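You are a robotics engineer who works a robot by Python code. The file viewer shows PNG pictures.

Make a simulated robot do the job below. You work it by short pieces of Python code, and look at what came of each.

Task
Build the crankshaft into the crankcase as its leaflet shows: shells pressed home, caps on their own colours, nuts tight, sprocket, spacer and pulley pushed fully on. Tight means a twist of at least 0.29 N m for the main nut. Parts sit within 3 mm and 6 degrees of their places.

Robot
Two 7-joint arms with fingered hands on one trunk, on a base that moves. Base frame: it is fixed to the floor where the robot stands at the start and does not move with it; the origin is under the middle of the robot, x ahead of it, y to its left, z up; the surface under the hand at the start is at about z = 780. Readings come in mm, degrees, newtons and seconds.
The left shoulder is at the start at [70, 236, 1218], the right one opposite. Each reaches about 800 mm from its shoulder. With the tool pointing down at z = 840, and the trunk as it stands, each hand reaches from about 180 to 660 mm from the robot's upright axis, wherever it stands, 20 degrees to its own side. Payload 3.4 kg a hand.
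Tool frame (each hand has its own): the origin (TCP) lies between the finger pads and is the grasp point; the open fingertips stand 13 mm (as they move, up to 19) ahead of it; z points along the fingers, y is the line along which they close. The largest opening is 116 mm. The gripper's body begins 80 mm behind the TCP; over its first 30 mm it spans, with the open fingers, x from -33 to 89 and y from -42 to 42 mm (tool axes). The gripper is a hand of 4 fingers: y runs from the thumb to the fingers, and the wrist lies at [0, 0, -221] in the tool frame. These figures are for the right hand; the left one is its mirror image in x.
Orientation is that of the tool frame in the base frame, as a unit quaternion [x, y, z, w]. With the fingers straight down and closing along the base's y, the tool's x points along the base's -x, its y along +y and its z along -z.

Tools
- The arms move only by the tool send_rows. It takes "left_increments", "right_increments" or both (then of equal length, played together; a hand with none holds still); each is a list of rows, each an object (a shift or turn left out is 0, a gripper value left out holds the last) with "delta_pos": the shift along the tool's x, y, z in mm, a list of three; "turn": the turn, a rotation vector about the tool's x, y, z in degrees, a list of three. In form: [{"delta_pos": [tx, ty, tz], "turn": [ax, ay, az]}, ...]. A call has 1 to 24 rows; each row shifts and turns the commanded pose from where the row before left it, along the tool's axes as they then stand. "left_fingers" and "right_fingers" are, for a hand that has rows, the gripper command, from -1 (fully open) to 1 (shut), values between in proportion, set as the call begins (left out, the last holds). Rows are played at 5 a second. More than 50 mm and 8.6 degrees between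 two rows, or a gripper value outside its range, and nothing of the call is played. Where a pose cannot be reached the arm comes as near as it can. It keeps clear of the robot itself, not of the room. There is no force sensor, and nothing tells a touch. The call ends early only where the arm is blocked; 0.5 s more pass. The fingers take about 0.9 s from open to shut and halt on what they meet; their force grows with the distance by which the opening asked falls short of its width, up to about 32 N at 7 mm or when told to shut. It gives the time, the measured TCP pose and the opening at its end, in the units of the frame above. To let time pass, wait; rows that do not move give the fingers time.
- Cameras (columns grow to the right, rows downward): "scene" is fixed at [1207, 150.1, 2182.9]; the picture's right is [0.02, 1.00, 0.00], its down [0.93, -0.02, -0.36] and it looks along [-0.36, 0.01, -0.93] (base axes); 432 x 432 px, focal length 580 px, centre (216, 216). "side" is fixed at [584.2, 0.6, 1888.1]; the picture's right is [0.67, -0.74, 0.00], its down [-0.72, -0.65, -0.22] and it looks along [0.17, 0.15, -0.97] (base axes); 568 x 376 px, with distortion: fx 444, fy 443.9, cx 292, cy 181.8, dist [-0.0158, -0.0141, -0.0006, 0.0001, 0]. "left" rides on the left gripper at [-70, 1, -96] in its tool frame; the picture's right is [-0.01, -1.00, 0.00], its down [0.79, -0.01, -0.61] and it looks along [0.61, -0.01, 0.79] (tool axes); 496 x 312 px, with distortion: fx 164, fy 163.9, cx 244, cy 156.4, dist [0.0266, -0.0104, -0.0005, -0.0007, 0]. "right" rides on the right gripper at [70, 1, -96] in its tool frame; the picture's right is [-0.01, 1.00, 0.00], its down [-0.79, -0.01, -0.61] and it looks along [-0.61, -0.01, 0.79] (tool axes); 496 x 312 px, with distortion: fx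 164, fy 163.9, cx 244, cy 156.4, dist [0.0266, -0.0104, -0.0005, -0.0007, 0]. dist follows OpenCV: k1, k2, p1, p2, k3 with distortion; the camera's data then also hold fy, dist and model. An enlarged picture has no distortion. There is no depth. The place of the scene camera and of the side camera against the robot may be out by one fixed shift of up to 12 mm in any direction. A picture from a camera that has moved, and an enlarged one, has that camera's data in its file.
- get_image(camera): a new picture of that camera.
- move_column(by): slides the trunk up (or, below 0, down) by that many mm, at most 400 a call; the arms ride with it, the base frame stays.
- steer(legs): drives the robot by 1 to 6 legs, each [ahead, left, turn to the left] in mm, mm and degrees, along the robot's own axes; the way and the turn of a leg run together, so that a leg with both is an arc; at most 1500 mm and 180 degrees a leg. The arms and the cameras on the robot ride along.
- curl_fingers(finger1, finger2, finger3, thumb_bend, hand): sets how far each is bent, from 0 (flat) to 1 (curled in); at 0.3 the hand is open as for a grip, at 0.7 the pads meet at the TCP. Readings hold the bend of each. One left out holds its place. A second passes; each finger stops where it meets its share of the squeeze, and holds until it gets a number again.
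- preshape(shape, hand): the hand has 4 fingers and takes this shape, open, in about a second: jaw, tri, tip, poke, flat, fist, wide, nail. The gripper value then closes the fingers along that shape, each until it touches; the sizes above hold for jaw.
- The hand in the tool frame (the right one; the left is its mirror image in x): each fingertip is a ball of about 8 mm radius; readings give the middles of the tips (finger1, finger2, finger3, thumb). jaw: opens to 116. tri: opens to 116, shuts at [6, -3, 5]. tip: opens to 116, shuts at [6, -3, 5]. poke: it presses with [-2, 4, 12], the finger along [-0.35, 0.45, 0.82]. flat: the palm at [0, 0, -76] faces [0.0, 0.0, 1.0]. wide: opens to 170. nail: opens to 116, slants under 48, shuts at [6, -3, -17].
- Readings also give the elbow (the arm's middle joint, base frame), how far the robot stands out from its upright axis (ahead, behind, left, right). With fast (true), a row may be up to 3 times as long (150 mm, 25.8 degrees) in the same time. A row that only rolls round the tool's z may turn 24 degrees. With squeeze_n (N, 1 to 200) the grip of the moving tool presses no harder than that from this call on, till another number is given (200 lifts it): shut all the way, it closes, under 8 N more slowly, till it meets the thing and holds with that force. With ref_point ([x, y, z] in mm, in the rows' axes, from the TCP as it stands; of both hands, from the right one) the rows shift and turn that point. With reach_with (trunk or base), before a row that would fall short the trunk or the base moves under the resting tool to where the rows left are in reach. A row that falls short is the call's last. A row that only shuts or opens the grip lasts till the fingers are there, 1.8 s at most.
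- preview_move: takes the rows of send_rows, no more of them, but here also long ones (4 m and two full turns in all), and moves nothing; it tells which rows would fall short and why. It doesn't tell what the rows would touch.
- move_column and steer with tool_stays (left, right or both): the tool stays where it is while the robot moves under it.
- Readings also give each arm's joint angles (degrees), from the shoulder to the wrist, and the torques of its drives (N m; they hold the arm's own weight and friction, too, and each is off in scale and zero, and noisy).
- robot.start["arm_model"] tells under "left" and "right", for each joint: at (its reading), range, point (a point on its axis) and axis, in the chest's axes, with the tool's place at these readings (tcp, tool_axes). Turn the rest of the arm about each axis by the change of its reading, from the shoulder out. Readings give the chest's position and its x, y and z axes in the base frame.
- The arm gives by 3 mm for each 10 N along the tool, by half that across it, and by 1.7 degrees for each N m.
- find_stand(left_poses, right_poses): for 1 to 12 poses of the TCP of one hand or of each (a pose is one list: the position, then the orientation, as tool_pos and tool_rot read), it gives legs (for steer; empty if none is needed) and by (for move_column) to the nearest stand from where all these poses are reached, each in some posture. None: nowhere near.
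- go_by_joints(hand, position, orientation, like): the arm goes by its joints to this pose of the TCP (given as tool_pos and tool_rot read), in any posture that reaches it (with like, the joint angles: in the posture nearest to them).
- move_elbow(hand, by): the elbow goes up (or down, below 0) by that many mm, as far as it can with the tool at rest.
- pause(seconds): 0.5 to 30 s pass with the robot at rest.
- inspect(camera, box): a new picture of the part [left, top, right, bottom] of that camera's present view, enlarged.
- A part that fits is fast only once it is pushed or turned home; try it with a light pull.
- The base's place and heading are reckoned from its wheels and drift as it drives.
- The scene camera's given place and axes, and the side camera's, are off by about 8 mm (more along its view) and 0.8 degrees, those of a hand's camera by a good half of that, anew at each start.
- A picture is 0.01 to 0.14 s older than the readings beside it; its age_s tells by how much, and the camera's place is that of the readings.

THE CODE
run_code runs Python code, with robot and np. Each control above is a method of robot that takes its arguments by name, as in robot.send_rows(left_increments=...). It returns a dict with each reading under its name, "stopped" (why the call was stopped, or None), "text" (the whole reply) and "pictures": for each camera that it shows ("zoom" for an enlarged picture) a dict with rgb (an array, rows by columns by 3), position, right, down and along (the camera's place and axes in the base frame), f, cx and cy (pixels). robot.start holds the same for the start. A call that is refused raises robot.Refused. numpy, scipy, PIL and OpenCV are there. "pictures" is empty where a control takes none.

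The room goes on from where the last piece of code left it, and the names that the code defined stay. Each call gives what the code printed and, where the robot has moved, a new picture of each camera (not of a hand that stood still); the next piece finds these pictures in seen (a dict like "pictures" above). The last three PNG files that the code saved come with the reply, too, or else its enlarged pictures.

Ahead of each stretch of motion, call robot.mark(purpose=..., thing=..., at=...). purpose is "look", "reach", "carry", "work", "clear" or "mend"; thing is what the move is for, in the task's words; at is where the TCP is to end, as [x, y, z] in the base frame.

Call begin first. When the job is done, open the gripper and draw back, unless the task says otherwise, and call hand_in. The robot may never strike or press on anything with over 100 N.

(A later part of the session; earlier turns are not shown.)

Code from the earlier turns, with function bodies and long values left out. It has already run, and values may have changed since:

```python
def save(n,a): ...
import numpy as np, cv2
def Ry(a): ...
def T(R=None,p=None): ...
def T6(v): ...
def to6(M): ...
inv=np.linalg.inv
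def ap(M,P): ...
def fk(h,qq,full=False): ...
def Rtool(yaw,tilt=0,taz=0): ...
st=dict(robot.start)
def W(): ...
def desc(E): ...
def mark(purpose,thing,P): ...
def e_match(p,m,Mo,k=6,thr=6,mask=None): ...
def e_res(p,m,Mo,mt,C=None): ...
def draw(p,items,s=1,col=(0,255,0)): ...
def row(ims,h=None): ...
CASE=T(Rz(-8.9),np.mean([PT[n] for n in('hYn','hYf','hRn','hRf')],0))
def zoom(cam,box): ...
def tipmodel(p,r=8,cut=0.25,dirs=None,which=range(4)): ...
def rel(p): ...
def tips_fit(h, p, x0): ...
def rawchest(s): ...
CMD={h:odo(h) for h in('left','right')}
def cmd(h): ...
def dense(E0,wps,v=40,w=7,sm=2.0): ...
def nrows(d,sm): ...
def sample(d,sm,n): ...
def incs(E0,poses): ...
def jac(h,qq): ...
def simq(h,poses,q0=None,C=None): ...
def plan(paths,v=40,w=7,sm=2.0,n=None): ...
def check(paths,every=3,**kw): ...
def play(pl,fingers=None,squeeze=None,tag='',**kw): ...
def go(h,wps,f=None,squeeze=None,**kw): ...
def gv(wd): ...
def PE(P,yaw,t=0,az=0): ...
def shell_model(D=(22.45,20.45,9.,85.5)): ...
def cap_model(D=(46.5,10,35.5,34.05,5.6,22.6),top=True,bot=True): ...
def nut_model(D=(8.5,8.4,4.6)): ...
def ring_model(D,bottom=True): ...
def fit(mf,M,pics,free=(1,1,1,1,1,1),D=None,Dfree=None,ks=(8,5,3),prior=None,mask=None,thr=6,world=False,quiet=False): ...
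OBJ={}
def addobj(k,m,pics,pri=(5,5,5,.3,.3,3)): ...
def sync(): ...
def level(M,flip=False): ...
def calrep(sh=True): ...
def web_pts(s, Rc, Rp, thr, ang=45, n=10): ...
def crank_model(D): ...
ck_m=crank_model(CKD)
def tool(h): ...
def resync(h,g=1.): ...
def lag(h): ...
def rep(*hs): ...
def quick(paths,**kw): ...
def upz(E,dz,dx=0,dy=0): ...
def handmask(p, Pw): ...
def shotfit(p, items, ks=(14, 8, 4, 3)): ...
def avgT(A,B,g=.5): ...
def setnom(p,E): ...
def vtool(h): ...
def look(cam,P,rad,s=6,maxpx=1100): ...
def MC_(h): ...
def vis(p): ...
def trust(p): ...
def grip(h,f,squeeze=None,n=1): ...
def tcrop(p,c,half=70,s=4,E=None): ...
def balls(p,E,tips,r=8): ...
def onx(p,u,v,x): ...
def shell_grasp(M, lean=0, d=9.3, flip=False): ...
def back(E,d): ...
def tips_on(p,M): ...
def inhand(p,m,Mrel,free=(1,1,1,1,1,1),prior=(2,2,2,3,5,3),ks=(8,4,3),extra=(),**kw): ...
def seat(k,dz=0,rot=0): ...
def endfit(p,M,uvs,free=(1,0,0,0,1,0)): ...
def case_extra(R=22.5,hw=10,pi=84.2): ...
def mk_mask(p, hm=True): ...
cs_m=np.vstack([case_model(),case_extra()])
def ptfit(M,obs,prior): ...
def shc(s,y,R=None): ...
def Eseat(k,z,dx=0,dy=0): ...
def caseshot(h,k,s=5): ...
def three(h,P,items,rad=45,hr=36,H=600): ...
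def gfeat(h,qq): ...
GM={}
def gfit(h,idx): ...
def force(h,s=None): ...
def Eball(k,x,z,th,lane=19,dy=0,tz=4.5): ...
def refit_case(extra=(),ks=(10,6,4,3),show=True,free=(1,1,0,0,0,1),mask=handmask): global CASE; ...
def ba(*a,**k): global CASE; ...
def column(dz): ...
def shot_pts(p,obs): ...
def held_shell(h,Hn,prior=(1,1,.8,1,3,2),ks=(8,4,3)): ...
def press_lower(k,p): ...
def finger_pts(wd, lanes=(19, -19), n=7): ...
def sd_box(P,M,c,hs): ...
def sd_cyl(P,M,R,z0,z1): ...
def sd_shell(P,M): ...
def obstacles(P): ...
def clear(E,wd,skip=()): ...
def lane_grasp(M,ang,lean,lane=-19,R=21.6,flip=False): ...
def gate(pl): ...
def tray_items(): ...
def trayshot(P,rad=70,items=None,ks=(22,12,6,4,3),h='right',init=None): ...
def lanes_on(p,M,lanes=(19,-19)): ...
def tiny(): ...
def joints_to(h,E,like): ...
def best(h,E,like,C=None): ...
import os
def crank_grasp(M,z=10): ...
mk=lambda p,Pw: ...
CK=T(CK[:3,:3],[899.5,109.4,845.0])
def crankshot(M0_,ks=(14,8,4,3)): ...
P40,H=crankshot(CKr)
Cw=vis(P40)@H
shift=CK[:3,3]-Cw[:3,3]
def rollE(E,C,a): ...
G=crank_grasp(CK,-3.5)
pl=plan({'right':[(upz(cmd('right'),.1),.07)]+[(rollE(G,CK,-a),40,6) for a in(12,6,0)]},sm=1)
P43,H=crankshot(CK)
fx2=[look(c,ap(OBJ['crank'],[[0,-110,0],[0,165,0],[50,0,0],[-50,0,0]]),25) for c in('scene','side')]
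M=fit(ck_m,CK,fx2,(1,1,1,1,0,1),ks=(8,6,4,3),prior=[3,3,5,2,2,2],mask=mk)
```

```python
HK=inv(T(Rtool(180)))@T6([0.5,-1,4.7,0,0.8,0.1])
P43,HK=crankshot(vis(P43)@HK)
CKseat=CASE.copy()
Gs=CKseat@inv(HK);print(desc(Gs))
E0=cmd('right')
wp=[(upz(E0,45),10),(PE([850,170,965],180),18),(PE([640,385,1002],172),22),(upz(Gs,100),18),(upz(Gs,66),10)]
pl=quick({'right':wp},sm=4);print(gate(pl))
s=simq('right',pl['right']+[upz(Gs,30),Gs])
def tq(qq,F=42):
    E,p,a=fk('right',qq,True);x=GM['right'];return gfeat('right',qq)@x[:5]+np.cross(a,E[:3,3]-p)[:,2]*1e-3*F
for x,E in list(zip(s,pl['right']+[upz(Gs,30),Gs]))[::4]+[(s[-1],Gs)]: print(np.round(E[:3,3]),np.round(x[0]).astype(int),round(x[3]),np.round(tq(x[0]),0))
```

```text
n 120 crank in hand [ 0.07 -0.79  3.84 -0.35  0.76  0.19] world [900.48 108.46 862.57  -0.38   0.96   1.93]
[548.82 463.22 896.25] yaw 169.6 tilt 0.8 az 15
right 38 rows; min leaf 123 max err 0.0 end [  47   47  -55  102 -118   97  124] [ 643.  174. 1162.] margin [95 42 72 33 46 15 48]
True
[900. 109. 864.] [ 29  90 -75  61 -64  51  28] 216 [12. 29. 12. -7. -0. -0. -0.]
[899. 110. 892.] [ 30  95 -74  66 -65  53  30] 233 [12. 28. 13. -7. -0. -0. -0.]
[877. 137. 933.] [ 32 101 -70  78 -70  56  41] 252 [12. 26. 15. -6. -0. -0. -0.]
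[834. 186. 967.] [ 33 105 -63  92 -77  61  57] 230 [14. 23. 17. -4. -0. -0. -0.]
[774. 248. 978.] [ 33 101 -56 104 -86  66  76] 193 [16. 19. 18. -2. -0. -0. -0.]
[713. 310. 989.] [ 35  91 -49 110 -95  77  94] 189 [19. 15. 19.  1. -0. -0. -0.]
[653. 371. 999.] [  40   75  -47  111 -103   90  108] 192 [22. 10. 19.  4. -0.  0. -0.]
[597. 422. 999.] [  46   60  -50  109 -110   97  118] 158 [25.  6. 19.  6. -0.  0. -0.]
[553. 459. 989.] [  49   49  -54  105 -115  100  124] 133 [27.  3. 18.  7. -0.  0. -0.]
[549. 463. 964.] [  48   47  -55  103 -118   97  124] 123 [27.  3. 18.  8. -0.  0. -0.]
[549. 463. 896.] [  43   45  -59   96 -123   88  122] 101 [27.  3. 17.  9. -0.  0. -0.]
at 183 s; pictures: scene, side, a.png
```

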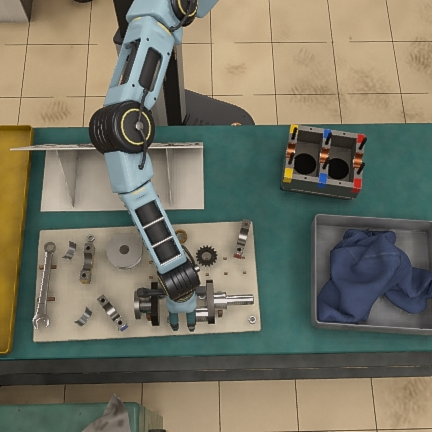

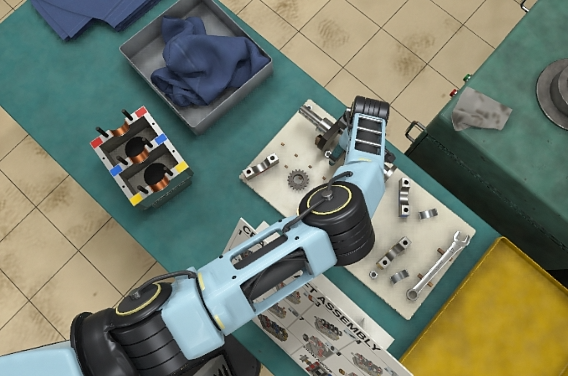

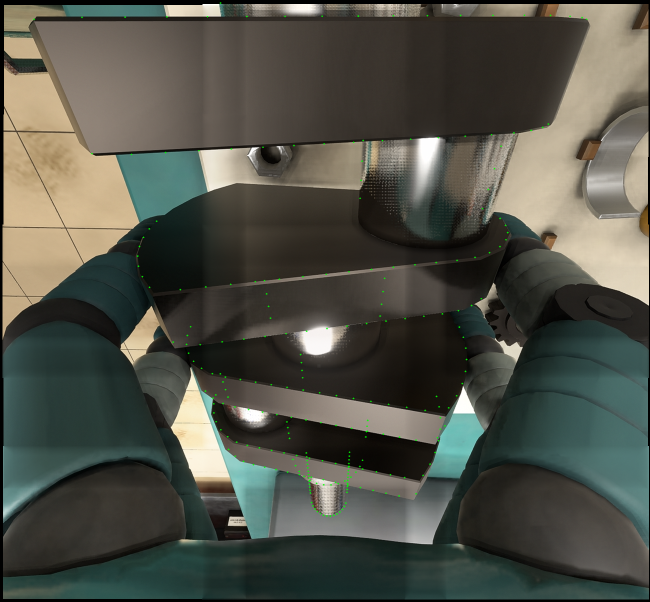

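```python
wp=[(upz(E0,45),10),(PE([850,170,965],180),18),(PE([640,385,1004],172),22),(upz(Gs,106),18),(upz(Gs,86),10)]
pl=plan({'right':wp},sm=4);assert gate(pl)
play(pl,tag='carry crank');rep('right');print(st['right_fingertips'],force('right'),st['right_joint torques'])
def crank_over_case(HK,dz=0):
    p=look('right',ap(CASE,[[-70,-110,0],[70,-110,0],[-70,90,0],[70,90,0],[0,-80,60]]),20,5,1500)
    H=inhand(p,ck_m,HK,prior=(2,2,2,2,2,2),ks=(8,4,3))
    return p,H
P44,HK=crank_over_case(HK);print(to6(T(Rtool(180))@HK))
save('a.png',draw(P44,[(cs_m,CASE),(ck_m,vis(P44)@HK)]))
```

```text
right [549.62 464.9  979.82] yaw 169.9 tilt 0.8 az 9 w 98.9 q [  51   50  -57  105 -114   97  124] elbow [ 642.  172. 1179.] leaf 138 lag [-1.78 -0.45  2.44 -0.04  0.1  -0.35] t 191.4 cz 1290.1
[[18.3, 57.5, 4.7], [-18.4, 53.6, 4.8], [-18.7, -56.8, 5.6], [18.4, -54.1, 5.9]] [  0.51  -0.73 -40.2   -0.11  -0.19   0.01] [26.37, 2.6, 18.24, 6.73, -0.05, 0.0, 0.09]
  fit [ 0.08 -0.11 -1.17 -0.18  0.43 -0.47] sd [0.08 0.06 0.04 0.13 0.11 0.06] n [53] med [0.4]
[ 0.13 -0.91  2.67 -0.54  1.18 -0.28]
at 191 s; pictures: scene, right, side, a.png
```

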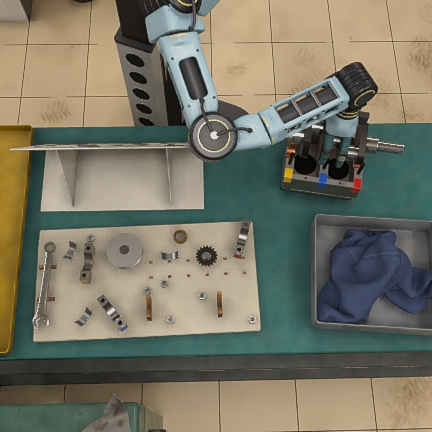

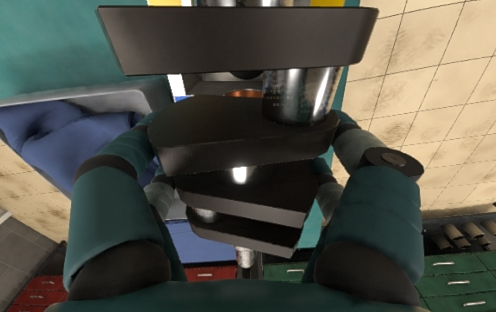

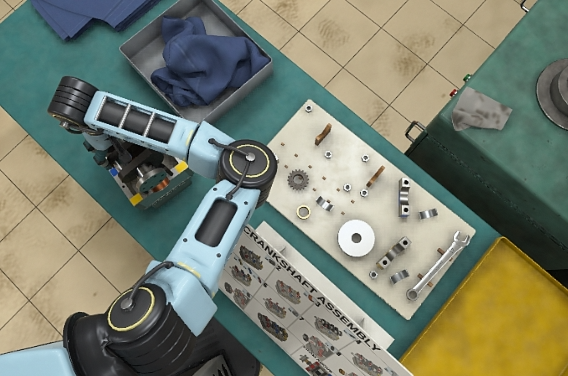

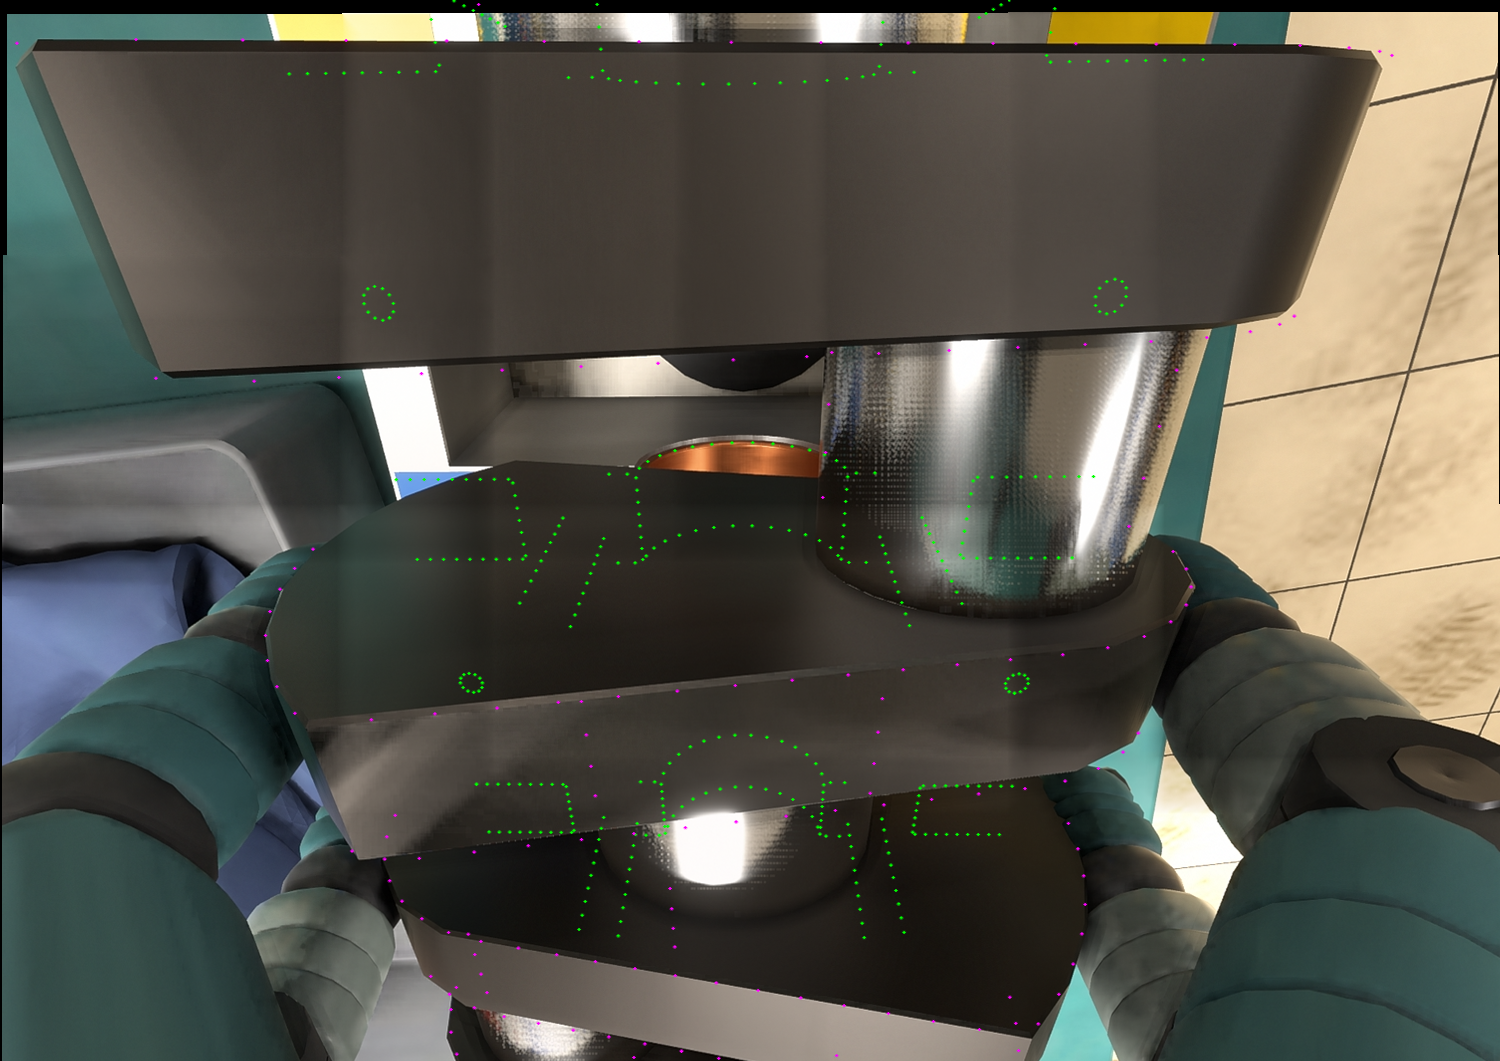

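```python
HK0=inv(T(Rtool(180)))@T6([0.07,-0.79,3.84,-0.35,0.76,0.19])
P45,HK=crankshot(tool('right')@HK0,ks=(10,6,4,3))
Cn=tool('right')@HK
pts=np.vstack([ap(Cn,[[0,-110,0],[0,165,0],[50,0,0],[-50,0,0]]),ap(CASE,[[75,-94,0],[75,94,0],[-75,-94,0]])])
fx=[look(c,pts,12) for c in('scene','side')]
print(to6(inv(CASE)@Cn))
save('a.png',row([draw(q,[(cs_m,CASE),(ck_m,Cn)]) for q in fx],800))
```

```text
n 131 crank in hand [ 0.46 -0.74  1.96  0.14  1.15  0.05] world [549.92 464.09 981.79   0.42   0.4  -10.01]
[ 0.91  1.87 81.7   0.38  0.44  0.21]
at 191 s; pictures: none, as the robot has not moved
```

```python
def mkv(p,Pw):
    L_=ap(inv(Cn),Pw);return (L_[:,1]>98) if p['cam']=='scene' else (L_[:,1]<-54)
M=fit(ck_m,Cn,fx,(1,1,1,1,0,1),ks=(8,5,3),prior=[2,2,1,.3,1,.3],mask=mkv);print(to6(inv(CASE)@M))
save('a.png',row([draw(q,[(cs_m,CASE),(ck_m,M)]) for q in fx],620))
```

```text
fit [ 0.58 -1.68  6.12 -0.81 -0.39] sd [0.35 0.31 0.95 0.11 0.13] n [52, 71] med [0.3, 0.62]
[ 1.55  0.15 87.81 -0.43  0.44 -0.18]
at 191 s; pictures: a.png
```

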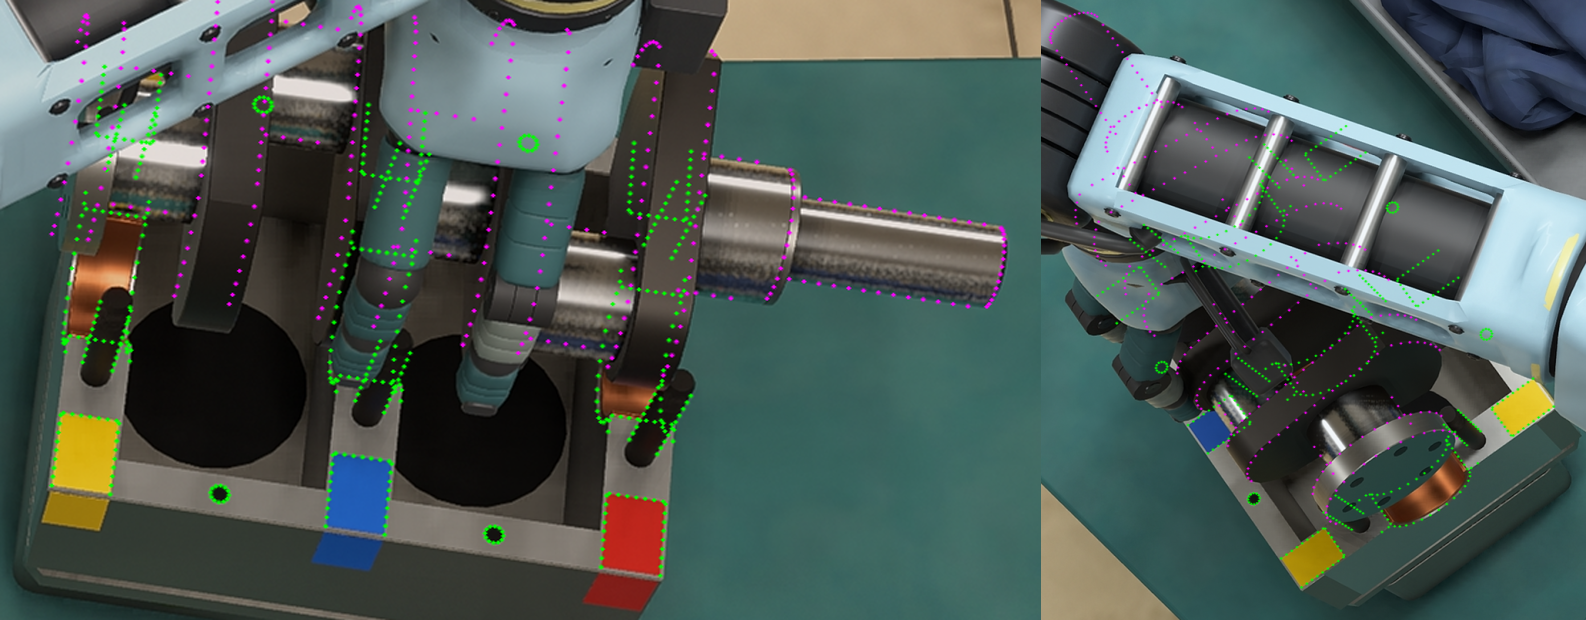

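```python
M=fit(ck_m,upz(Cn,1),fx,(1,1,0,0,0,1),ks=(8,5,3),prior=[2,2,1,.3,1,.3],mask=mkv);rel_=to6(inv(CASE)@M);print(rel_)
def crank_to(z,rel_,dx=0,dy=0):
    # new command: the crank, now at rel_ in the case's axes, goes to (dx,dy,z), square
    return CASE@T(None,[dx,dy,z])@inv(CASE@T6(rel_))@cmd('right')
rel_=np.array([1.2,1.7,82.7,0.2,0.4,0.0])
E=crank_to(44,rel_)
go('right',[(E,12)],sm=1.5);rep('right');print(force('right'))
P45,HK=crankshot(tool('right')@HK,ks=(10,6,4,3))
Cn=tool('right')@HK;print(to6(inv(CASE)@Cn))
fx=[look(c,pts,12) for c in('scene','side')]
M=fit(ck_m,Cn,fx,(1,1,0,0,0,1),ks=(8,5,3),prior=[2,2,1,.3,1,.3],mask=mkv);print(to6(inv(CASE)@M))
save('a.png',row([draw(q,[(cs_m,CASE),(ck_m,M)]) for q in fx],620))
save('b.png',draw(P45,[(cs_m,CASE)])[:600])
```

```text
fit [-0.65  1.54 -0.16] sd [0.09 0.11 0.04] n [45, 52] med [0.18, 0.85]
[ 0.26  3.41 82.72  0.38  0.44  0.05]
right [547.75 463.36 940.88] yaw 169.4 tilt 1.1 az -11 w 98.9 q [  48   49  -59  103 -118   93  124] elbow [ 638.  168. 1166.] leaf 125 lag [-1.65 -0.07  2.67 -0.08  0.17  0.17] t 192.7 cz 1290.1
[  0.27  -0.22 -39.05   0.07  -0.07   0.04]
n 136 crank in hand [ 0.38 -0.74  1.88  0.17  1.09  0.04] world [547.95 462.57 942.77   0.15   0.   -10.54]
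[-0.75  0.03 42.69  0.15  0.01 -0.32]
  fit [-0.28  1.32  0.01] sd [0.08 0.08 0.04] n [46, 57] med [0.13, 0.5]
[-1.02  1.35 42.69  0.15  0.01 -0.3 ]
at 193 s; pictures: scene, right, side, a.png, b.png
```

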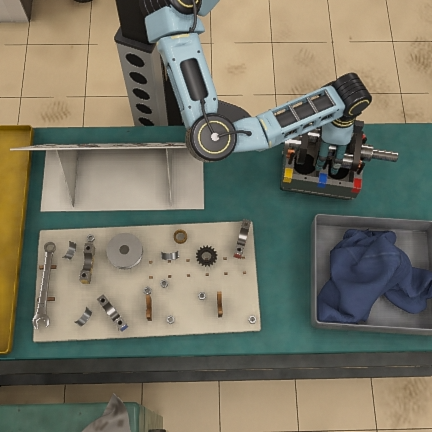

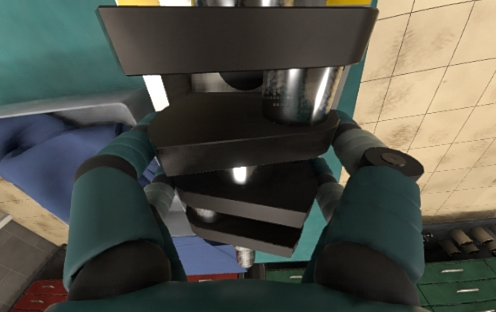

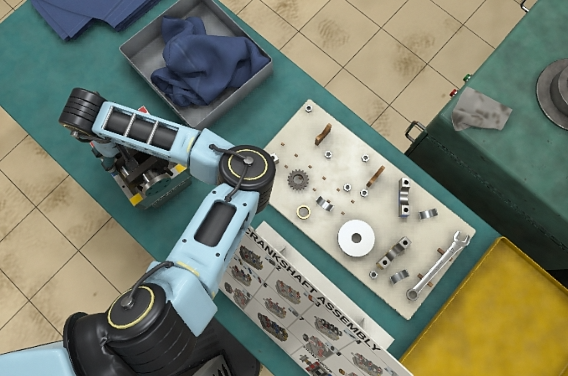

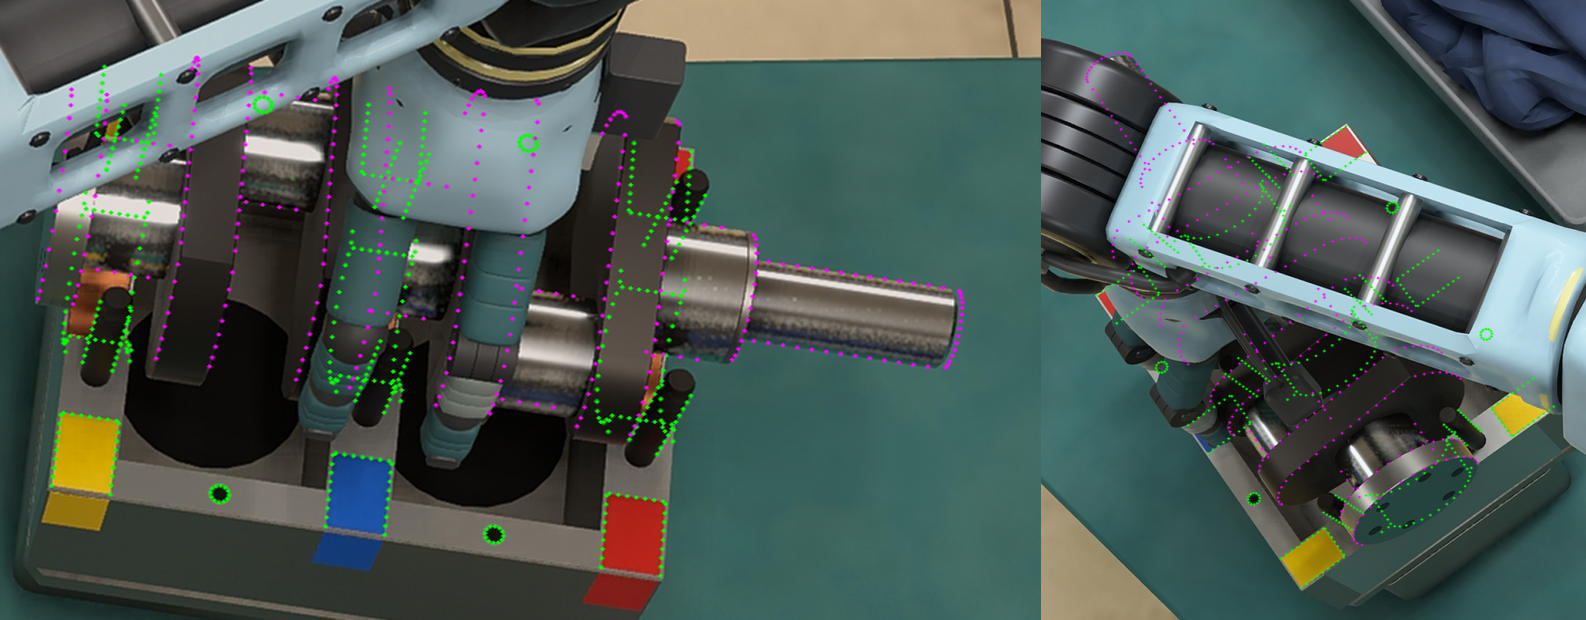

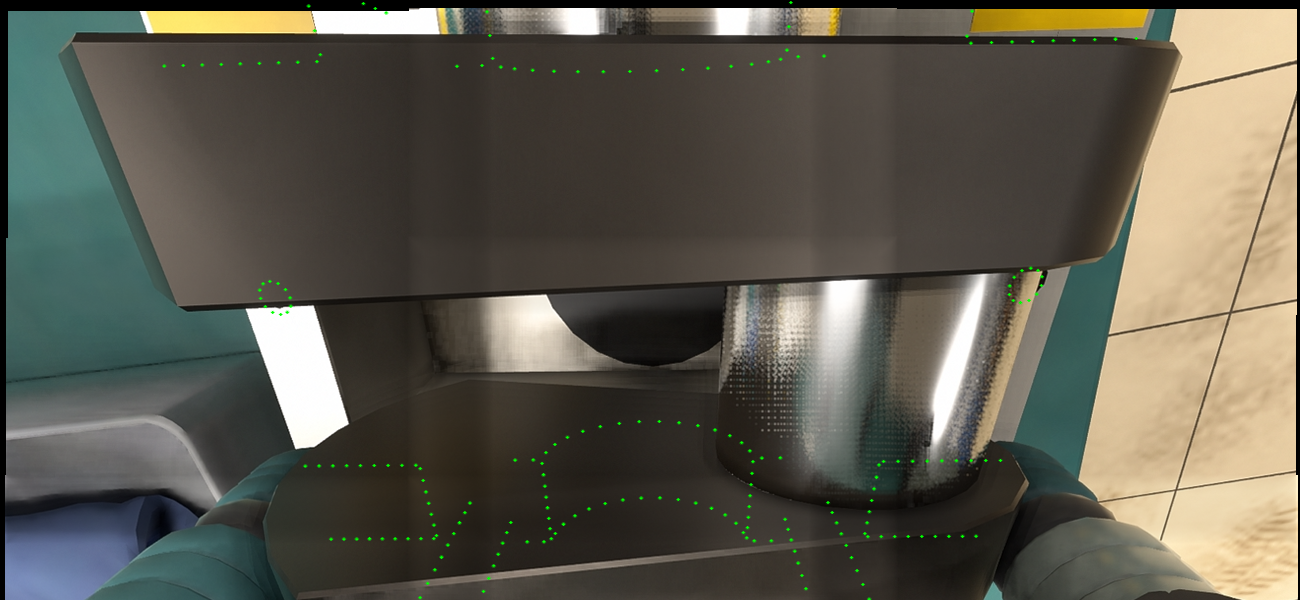

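```python
E=crank_to(19.5,np.array([-0.6,1.6,42.7,0.15,0.0,-0.3]))
go('right',[(upz(E,19),3),(E,7)],sm=1);rep('right');print(force('right'),st['right_fingertips'])
def meas_crank():
    global HK,Cn,fx,P45
    P45,HK=crankshot(tool('right')@HK,ks=(10,6,4,3))
    Cn=tool('right')@HK;print(to6(inv(CASE)@Cn))
    fx=[look(c,pts,12) for c in('scene','side')]
    M=fit(ck_m,Cn,fx,(1,1,0,0,0,1),ks=(8,5,3),prior=[2,2,1,.3,1,.3],mask=mkv);print(to6(inv(CASE)@M))
    save('a.png',row([draw(q,[(cs_m,CASE),(ck_m,M)]) for q in fx],620))
    save('b.png',draw(P45,[(cs_m,CASE)])[:600])
meas_crank()
```

```text
right [547.28 462.05 917.63] yaw 169.9 tilt 1.1 az -22 w 98.9 q [  46   48  -60  100 -119   90  123] elbow [ 633.  170. 1161.] leaf 119 lag [-1.89  0.78  2.7  -0.12  0.23 -0.05] t 194.3 cz 1290.1
[ -0.96   0.05 -38.18   0.21   0.2    0.03] [[18.3, 57.5, 4.7], [-18.4, 53.6, 4.8], [-18.7, -56.8, 5.6], [18.4, -54.1, 5.9]]
n 130 crank in hand [ 0.29 -0.66  1.8   0.26  0.93 -0.02] world [547.42 461.37 919.44   0.03  -0.1  -10.09]
[-1.07 -1.25 19.36  0.03 -0.1   0.13]
  fit [-0.72  1.8   0.05] sd [0.09 0.08 0.04] n [45, 54] med [0.16, 0.41]
[-1.79  0.55 19.35  0.03 -0.1   0.19]
at 194 s; pictures: scene, right, side, a.png, b.png
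```

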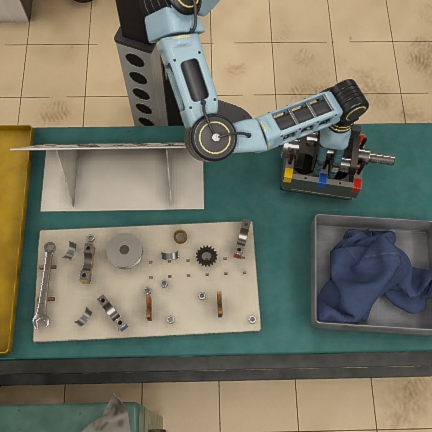

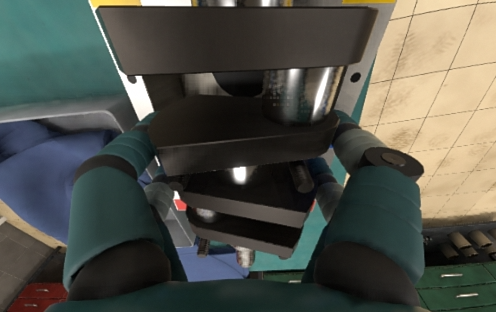

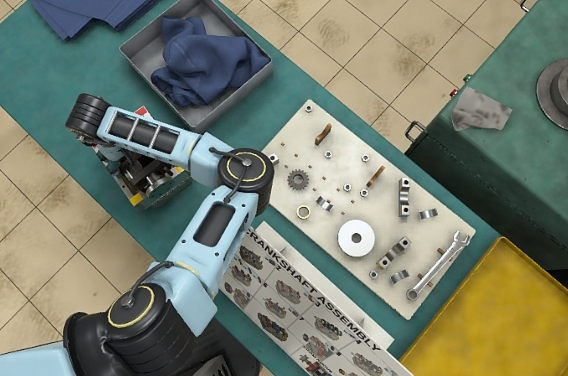

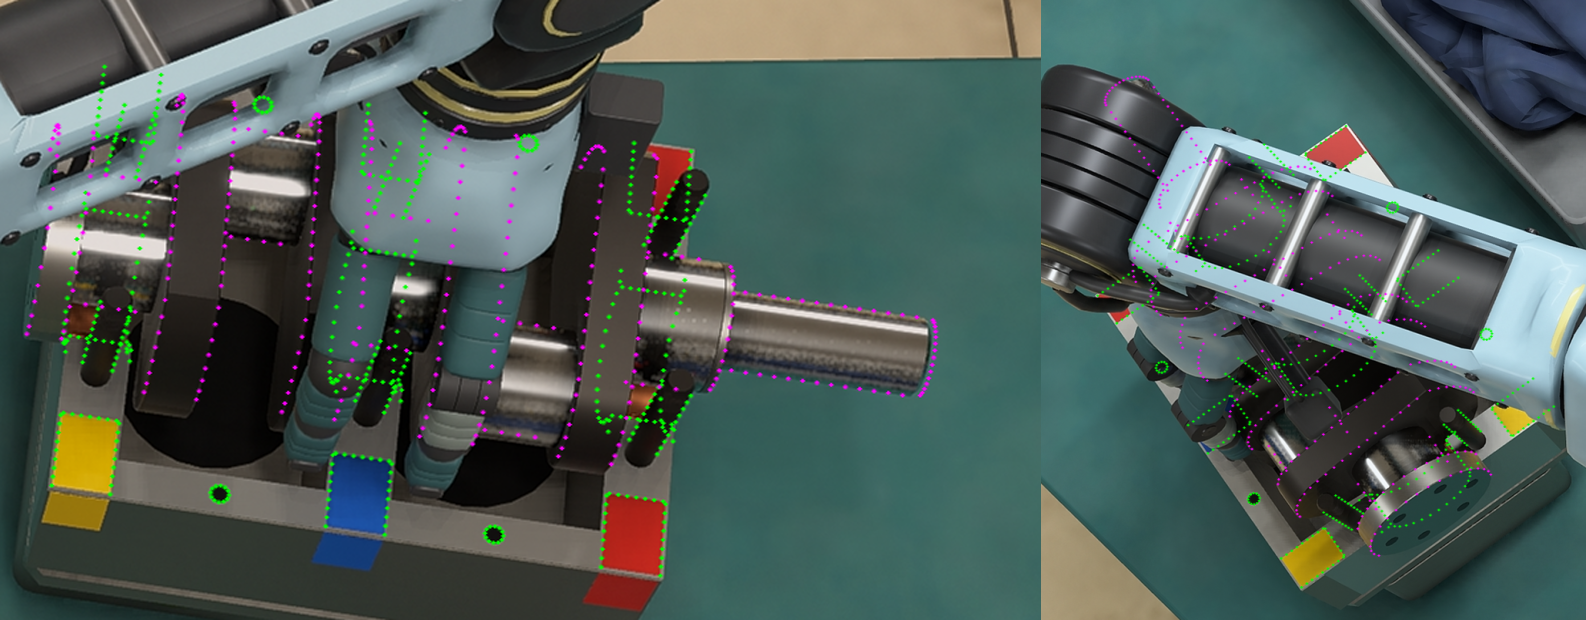

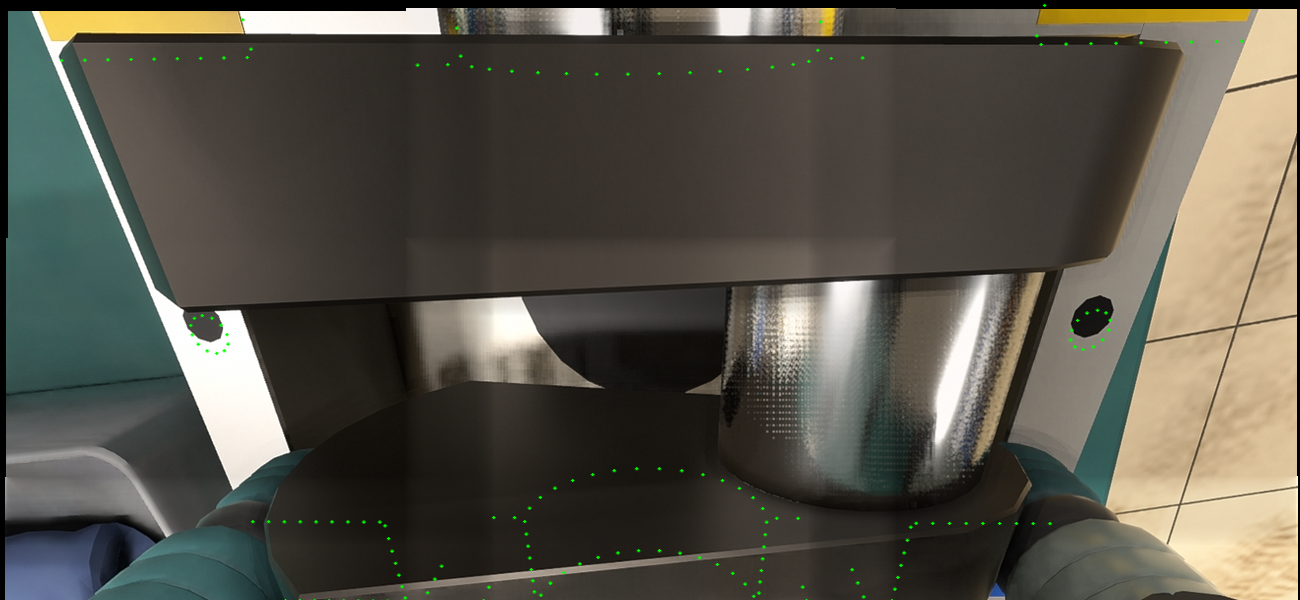

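```python
E=crank_to(11.5,np.array([-1.3,0.7,19.4,0.0,0.0,0.1]))
go('right',[(upz(E,6),2),(E,2.5)],sm=.5);rep('right');print(force('right'),st['right_fingertips'])
meas_crank()
```

```text
right [548.19 459.57 911.7 ] yaw 169.9 tilt 0.8 az -31 w 98.9 q [  45   49  -60  100 -119   89  123] elbow [ 635.  165. 1159.] leaf 117 lag [-0.31  0.7   0.74 -0.45  0.27 -0.15] t 195.5 cz 1290.7
[ -1.05  -0.58 -35.91   0.17   0.22   0.02] [[18.3, 57.5, 4.7], [-18.4, 53.6, 4.8], [-18.7, -56.8, 5.6], [18.4, -54.1, 5.9]]
n 127 crank in hand [ 0.41 -0.52  1.88  0.56  0.59  0.01] world [548.48 459.   913.59   0.27  -0.13 -10.05]
[ 0.4  -3.39 13.5   0.28 -0.11  0.17]
  fit [-0.58  2.55 -0.05] sd [0.09 0.08 0.04] n [37, 54] med [0.17, 0.44]
[-0.19 -0.84 13.52  0.28 -0.11  0.12]
at 196 s; pictures: scene, right, side, a.png, b.png
```

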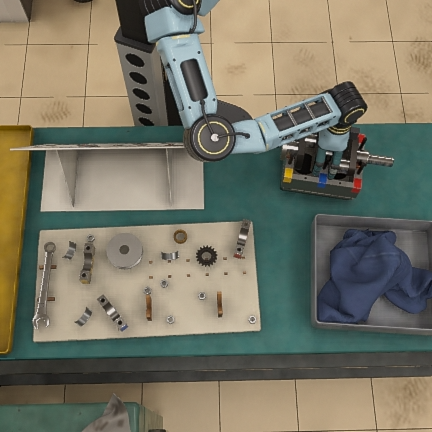

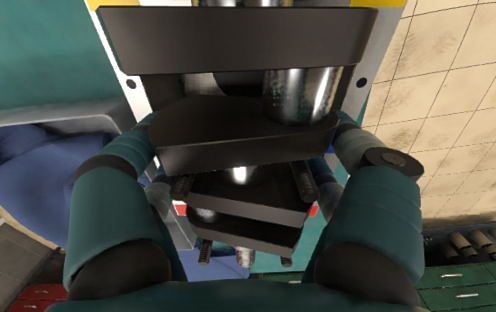

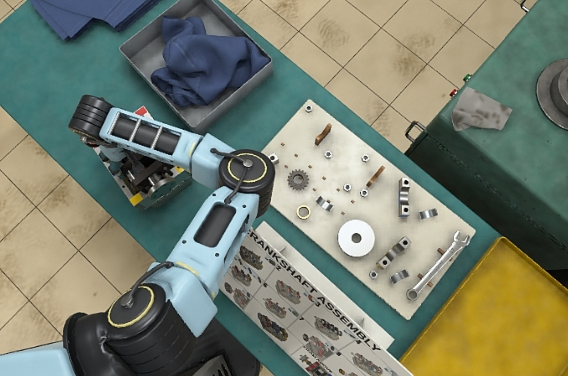

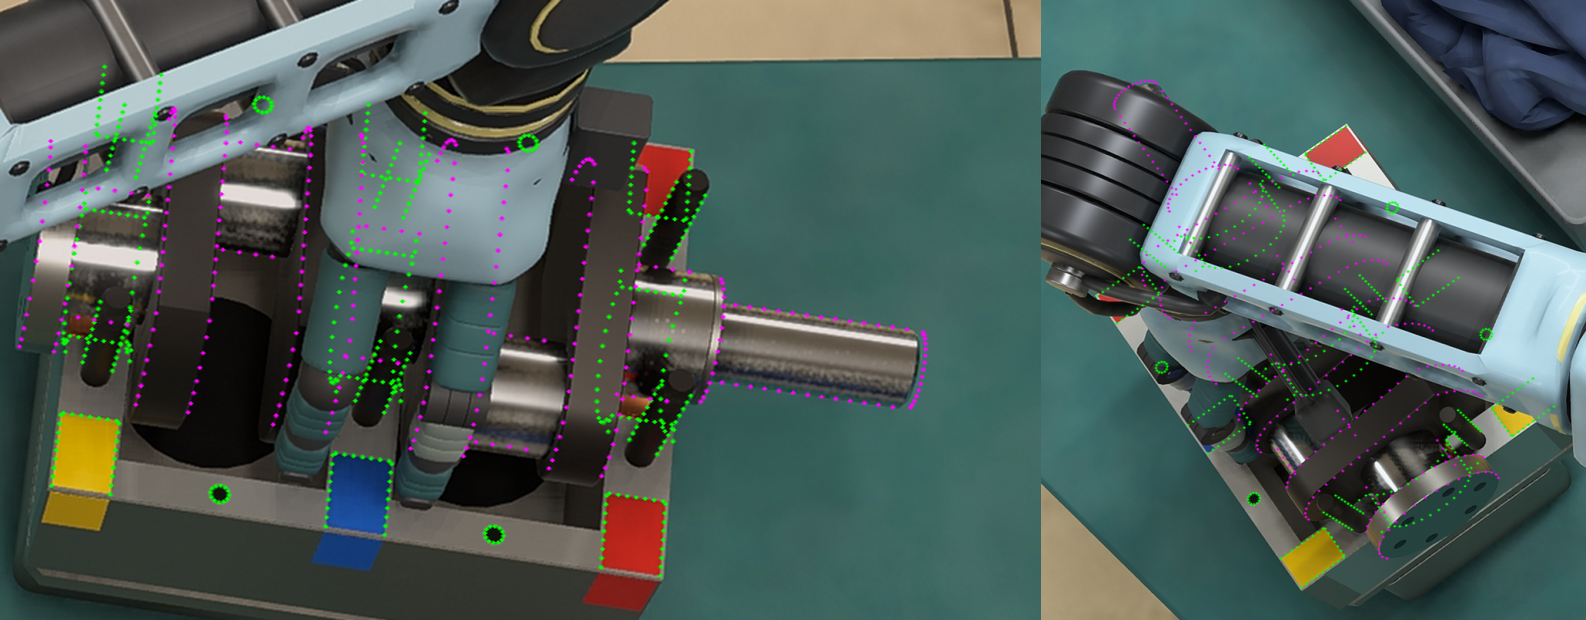

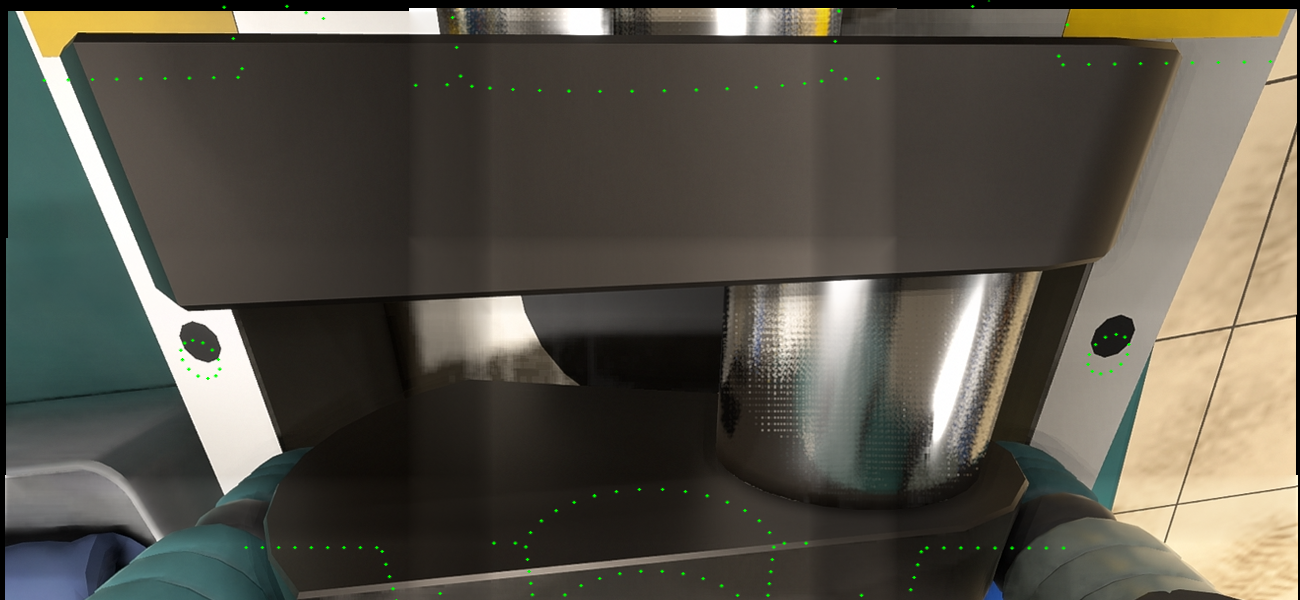

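```python
E=CASE@T(None,[-0.2,0.7,-6.5])@inv(CASE)@cmd('right')
go('right',[(E,2.5)],sm=.5);rep('right');print(force('right'),st['right_fingertips'])
meas_crank()
os.remove('a.png')
```

```text
right [549.86 460.44 911.35] yaw 169.9 tilt 0.3 az -68 w 98.9 q [  45   48  -60   99 -119   88  122] elbow [ 632.  169. 1158.] leaf 115 lag [-0.76 -1.11 -5.38 -0.98  0.28 -0.07] t 196.6 cz 1290.4
[ -3.85   3.88 -16.86   0.63   0.35   0.01] [[18.9, 56.4, 5.1], [-18.4, 53.6, 4.8], [-18.7, -56.8, 5.6], [18.4, -54.1, 5.9]]
n 128 crank in hand [ 0.39 -0.71  1.69  0.11  1.27 -0.07] world [550.11 459.68 913.05  -0.06   1.11 -10.22]
[ 1.88 -2.43 12.96 -0.16  1.1   0.01]
  fit [-0.52  1.17 -0.53] sd [0.12 0.08 0.05] n [34, 62] med [0.5, 0.54]
[ 1.36 -1.26 12.97 -0.17  1.1  -0.52]
at 197 s; pictures: scene, side, b.png
```

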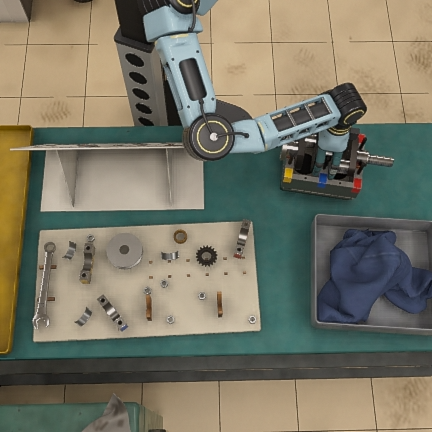

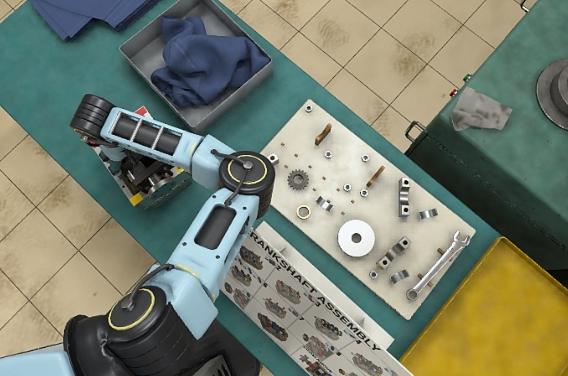

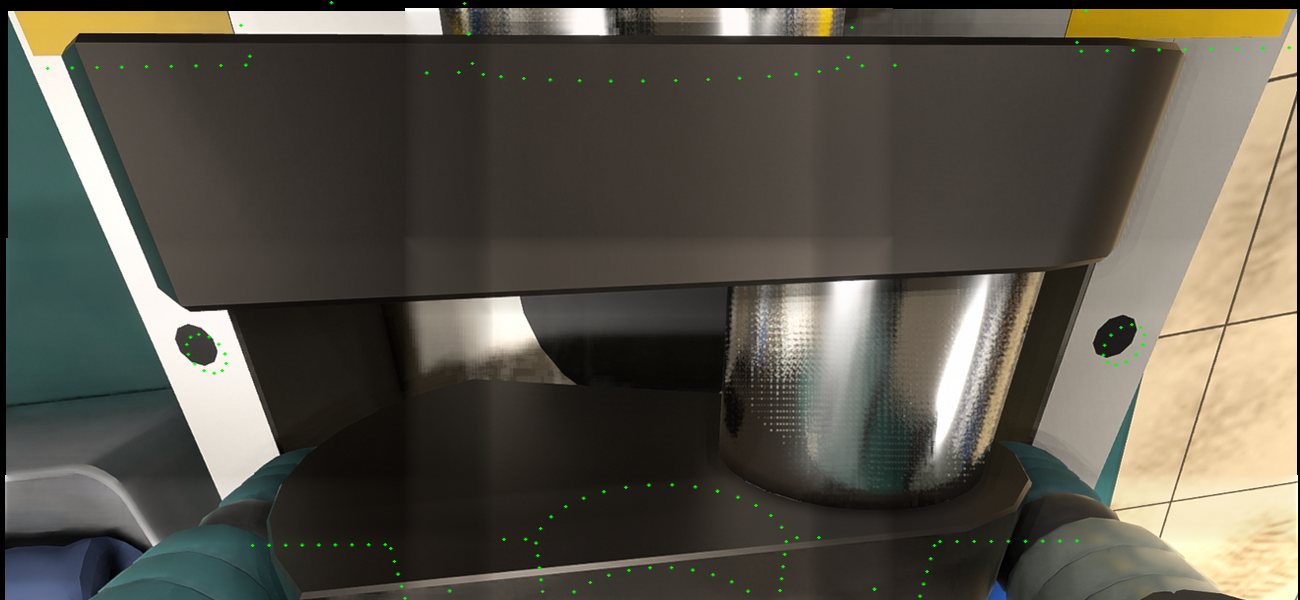

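```python
E=upz(cmd('right'),4.5)
play(plan({'right':[(E,1.2)]},sm=.5),{'right':gv(96)},tag='ease');rep('right');print(force('right'),st['right_fingertips'])
HK=inv(tool('right'))@T(CASE[:3,:3],ap(CASE,[0,0,0]))
p=look('right',ap(CASE,[[0,-60,10],[0,120,10],[50,0,10],[-50,0,10]]),30,5,1300)
for z in(0,6,12):
    M=fit(ck_m,upz(CASE,z),[p],ks=(14,8,4,3),prior=[3,3,5,1,10,1]);print(to6(inv(CASE)@M))
save('b.png',cv2.resize(draw(p,[(ck_m,CASE)]),None,fx=.6,fy=.6))
```

```text
right [545.38 462.08 920.59] yaw 170.4 tilt 1.3 az 8 w 98.9 q [  46   48  -60  100 -120   90  122] elbow [ 636.  170. 1161.] leaf 119 lag [ -1.57   3.49 -10.22   0.06  -0.39  -0.56] t 198.3 cz 1289.2
[-0.01 -4.42 -0.79 -0.09 -0.2   0.26] [[19.0, 51.9, 6.7], [-19.2, 50.1, 7.3], [-19.1, -44.4, 8.7], [18.5, -55.1, 6.2]]
  fit [ 0.26 -1.54  0.16 -0.82  2.01  0.  ] sd [0.06 0.07 0.12 0.1  0.27 0.04] n [67] med [0.67]
[ 0.26 -1.54  0.16 -0.82  2.01  0.  ]
  fit [ 0.8  -1.08  0.49 -0.57  1.52  0.12] sd [0.09 0.08 0.12 0.1  0.47 0.05] n [53] med [0.99]
[ 0.8  -1.08  6.49 -0.57  1.52  0.12]
  fit [-1.27 -0.89  0.01  0.16 -1.98  0.35] sd [0.06 0.06 0.12 0.11 0.26 0.04] n [48] med [0.53]
[-1.27 -0.89 12.01  0.16 -1.98  0.35]
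at 198 s; pictures: scene, right, left, side, b.png
```

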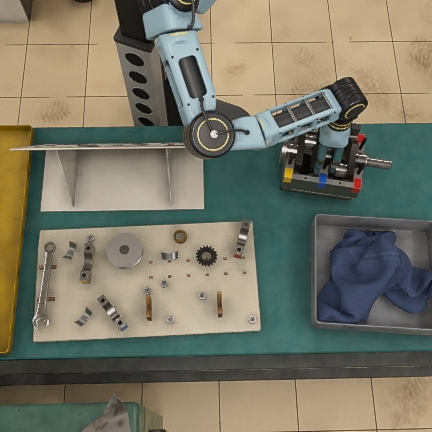

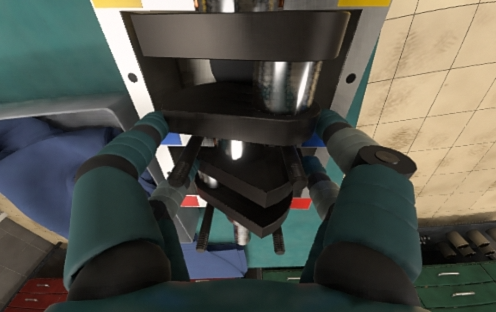

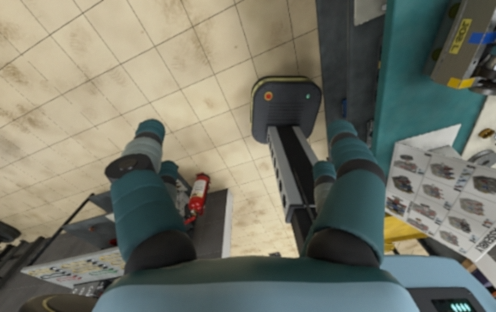

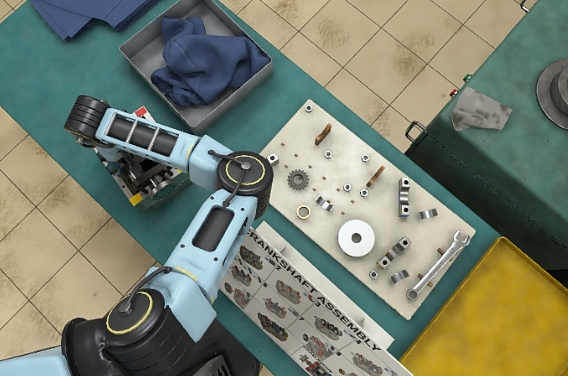

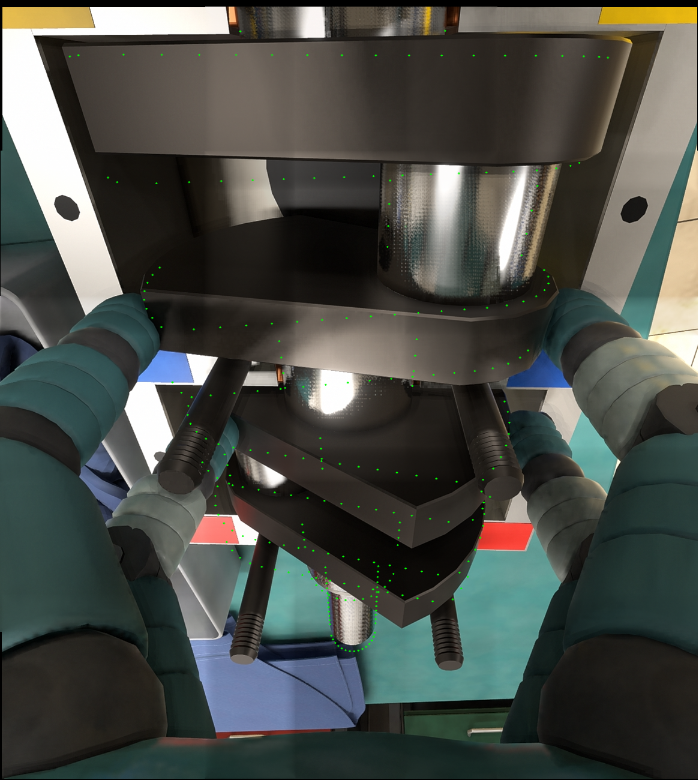

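```python
mkc=lambda p,Pw:handmask(p,Pw)
fx=refit_case(show=False)
pz=look('right',ap(CASE,[[-70,-95,0],[70,-95,0],[-70,90,0],[70,90,0],[0,160,0]]),12,5,1300)
shotfit(pz,[(cs_m,CASE)],ks=(14,10,6,4,3));print(desc(vis(pz)),desc(tool('right')),desc(cmd('right')))
fx=[look(c,pts,12) for c in('scene','side')]
res=[]
for r_ in(12,18,24,30):
    M=fit(ck_m,CASE@T(Ry(r_)),[pz],ks=(14,8,4,3),prior=[3,3,3,1,10,1],quiet=True);n=len(e_match(pz,ck_m,M,2,6,handmask)[0]);res.append((n,M));print(n,to6(inv(CASE)@M))
CKc=max(res,key=lambda x:x[0])[1]
save('a.png',row([draw(pz,[(cs_m,CASE),(ck_m,CKc)]),draw(fx[0],[(cs_m,CASE),(ck_m,CKc)])],700))
```

```text
fit [ 0.03 -0.04 -0.02] sd [0.04 0.04 0.03] n [217, 171] med [0.26, 0.25]
case [548.71 462.36 900.08   0.     0.   -10.24]
shot [ 0.17  1.19  0.4  -0.05 -0.1   0.  ] 193 0.31
[545.61 463.33 921.06] yaw 170.3 tilt 1.4 az 9 [545.38 462.08 920.59] yaw 170.4 tilt 1.3 az 8 [548.73 459.87 910.45] yaw 169.8 tilt 1.2 az -10
140 [-0.26 -0.66 -0.77  0.32 22.14 -0.05]
140 [-0.24 -0.65 -0.77  0.33 22.08 -0.05]
140 [-0.23 -0.65 -0.77  0.33 22.13 -0.05]
139 [-0.24 -0.65 -0.76  0.33 22.08 -0.06]
at 198 s; pictures: none, as the robot has not moved
```

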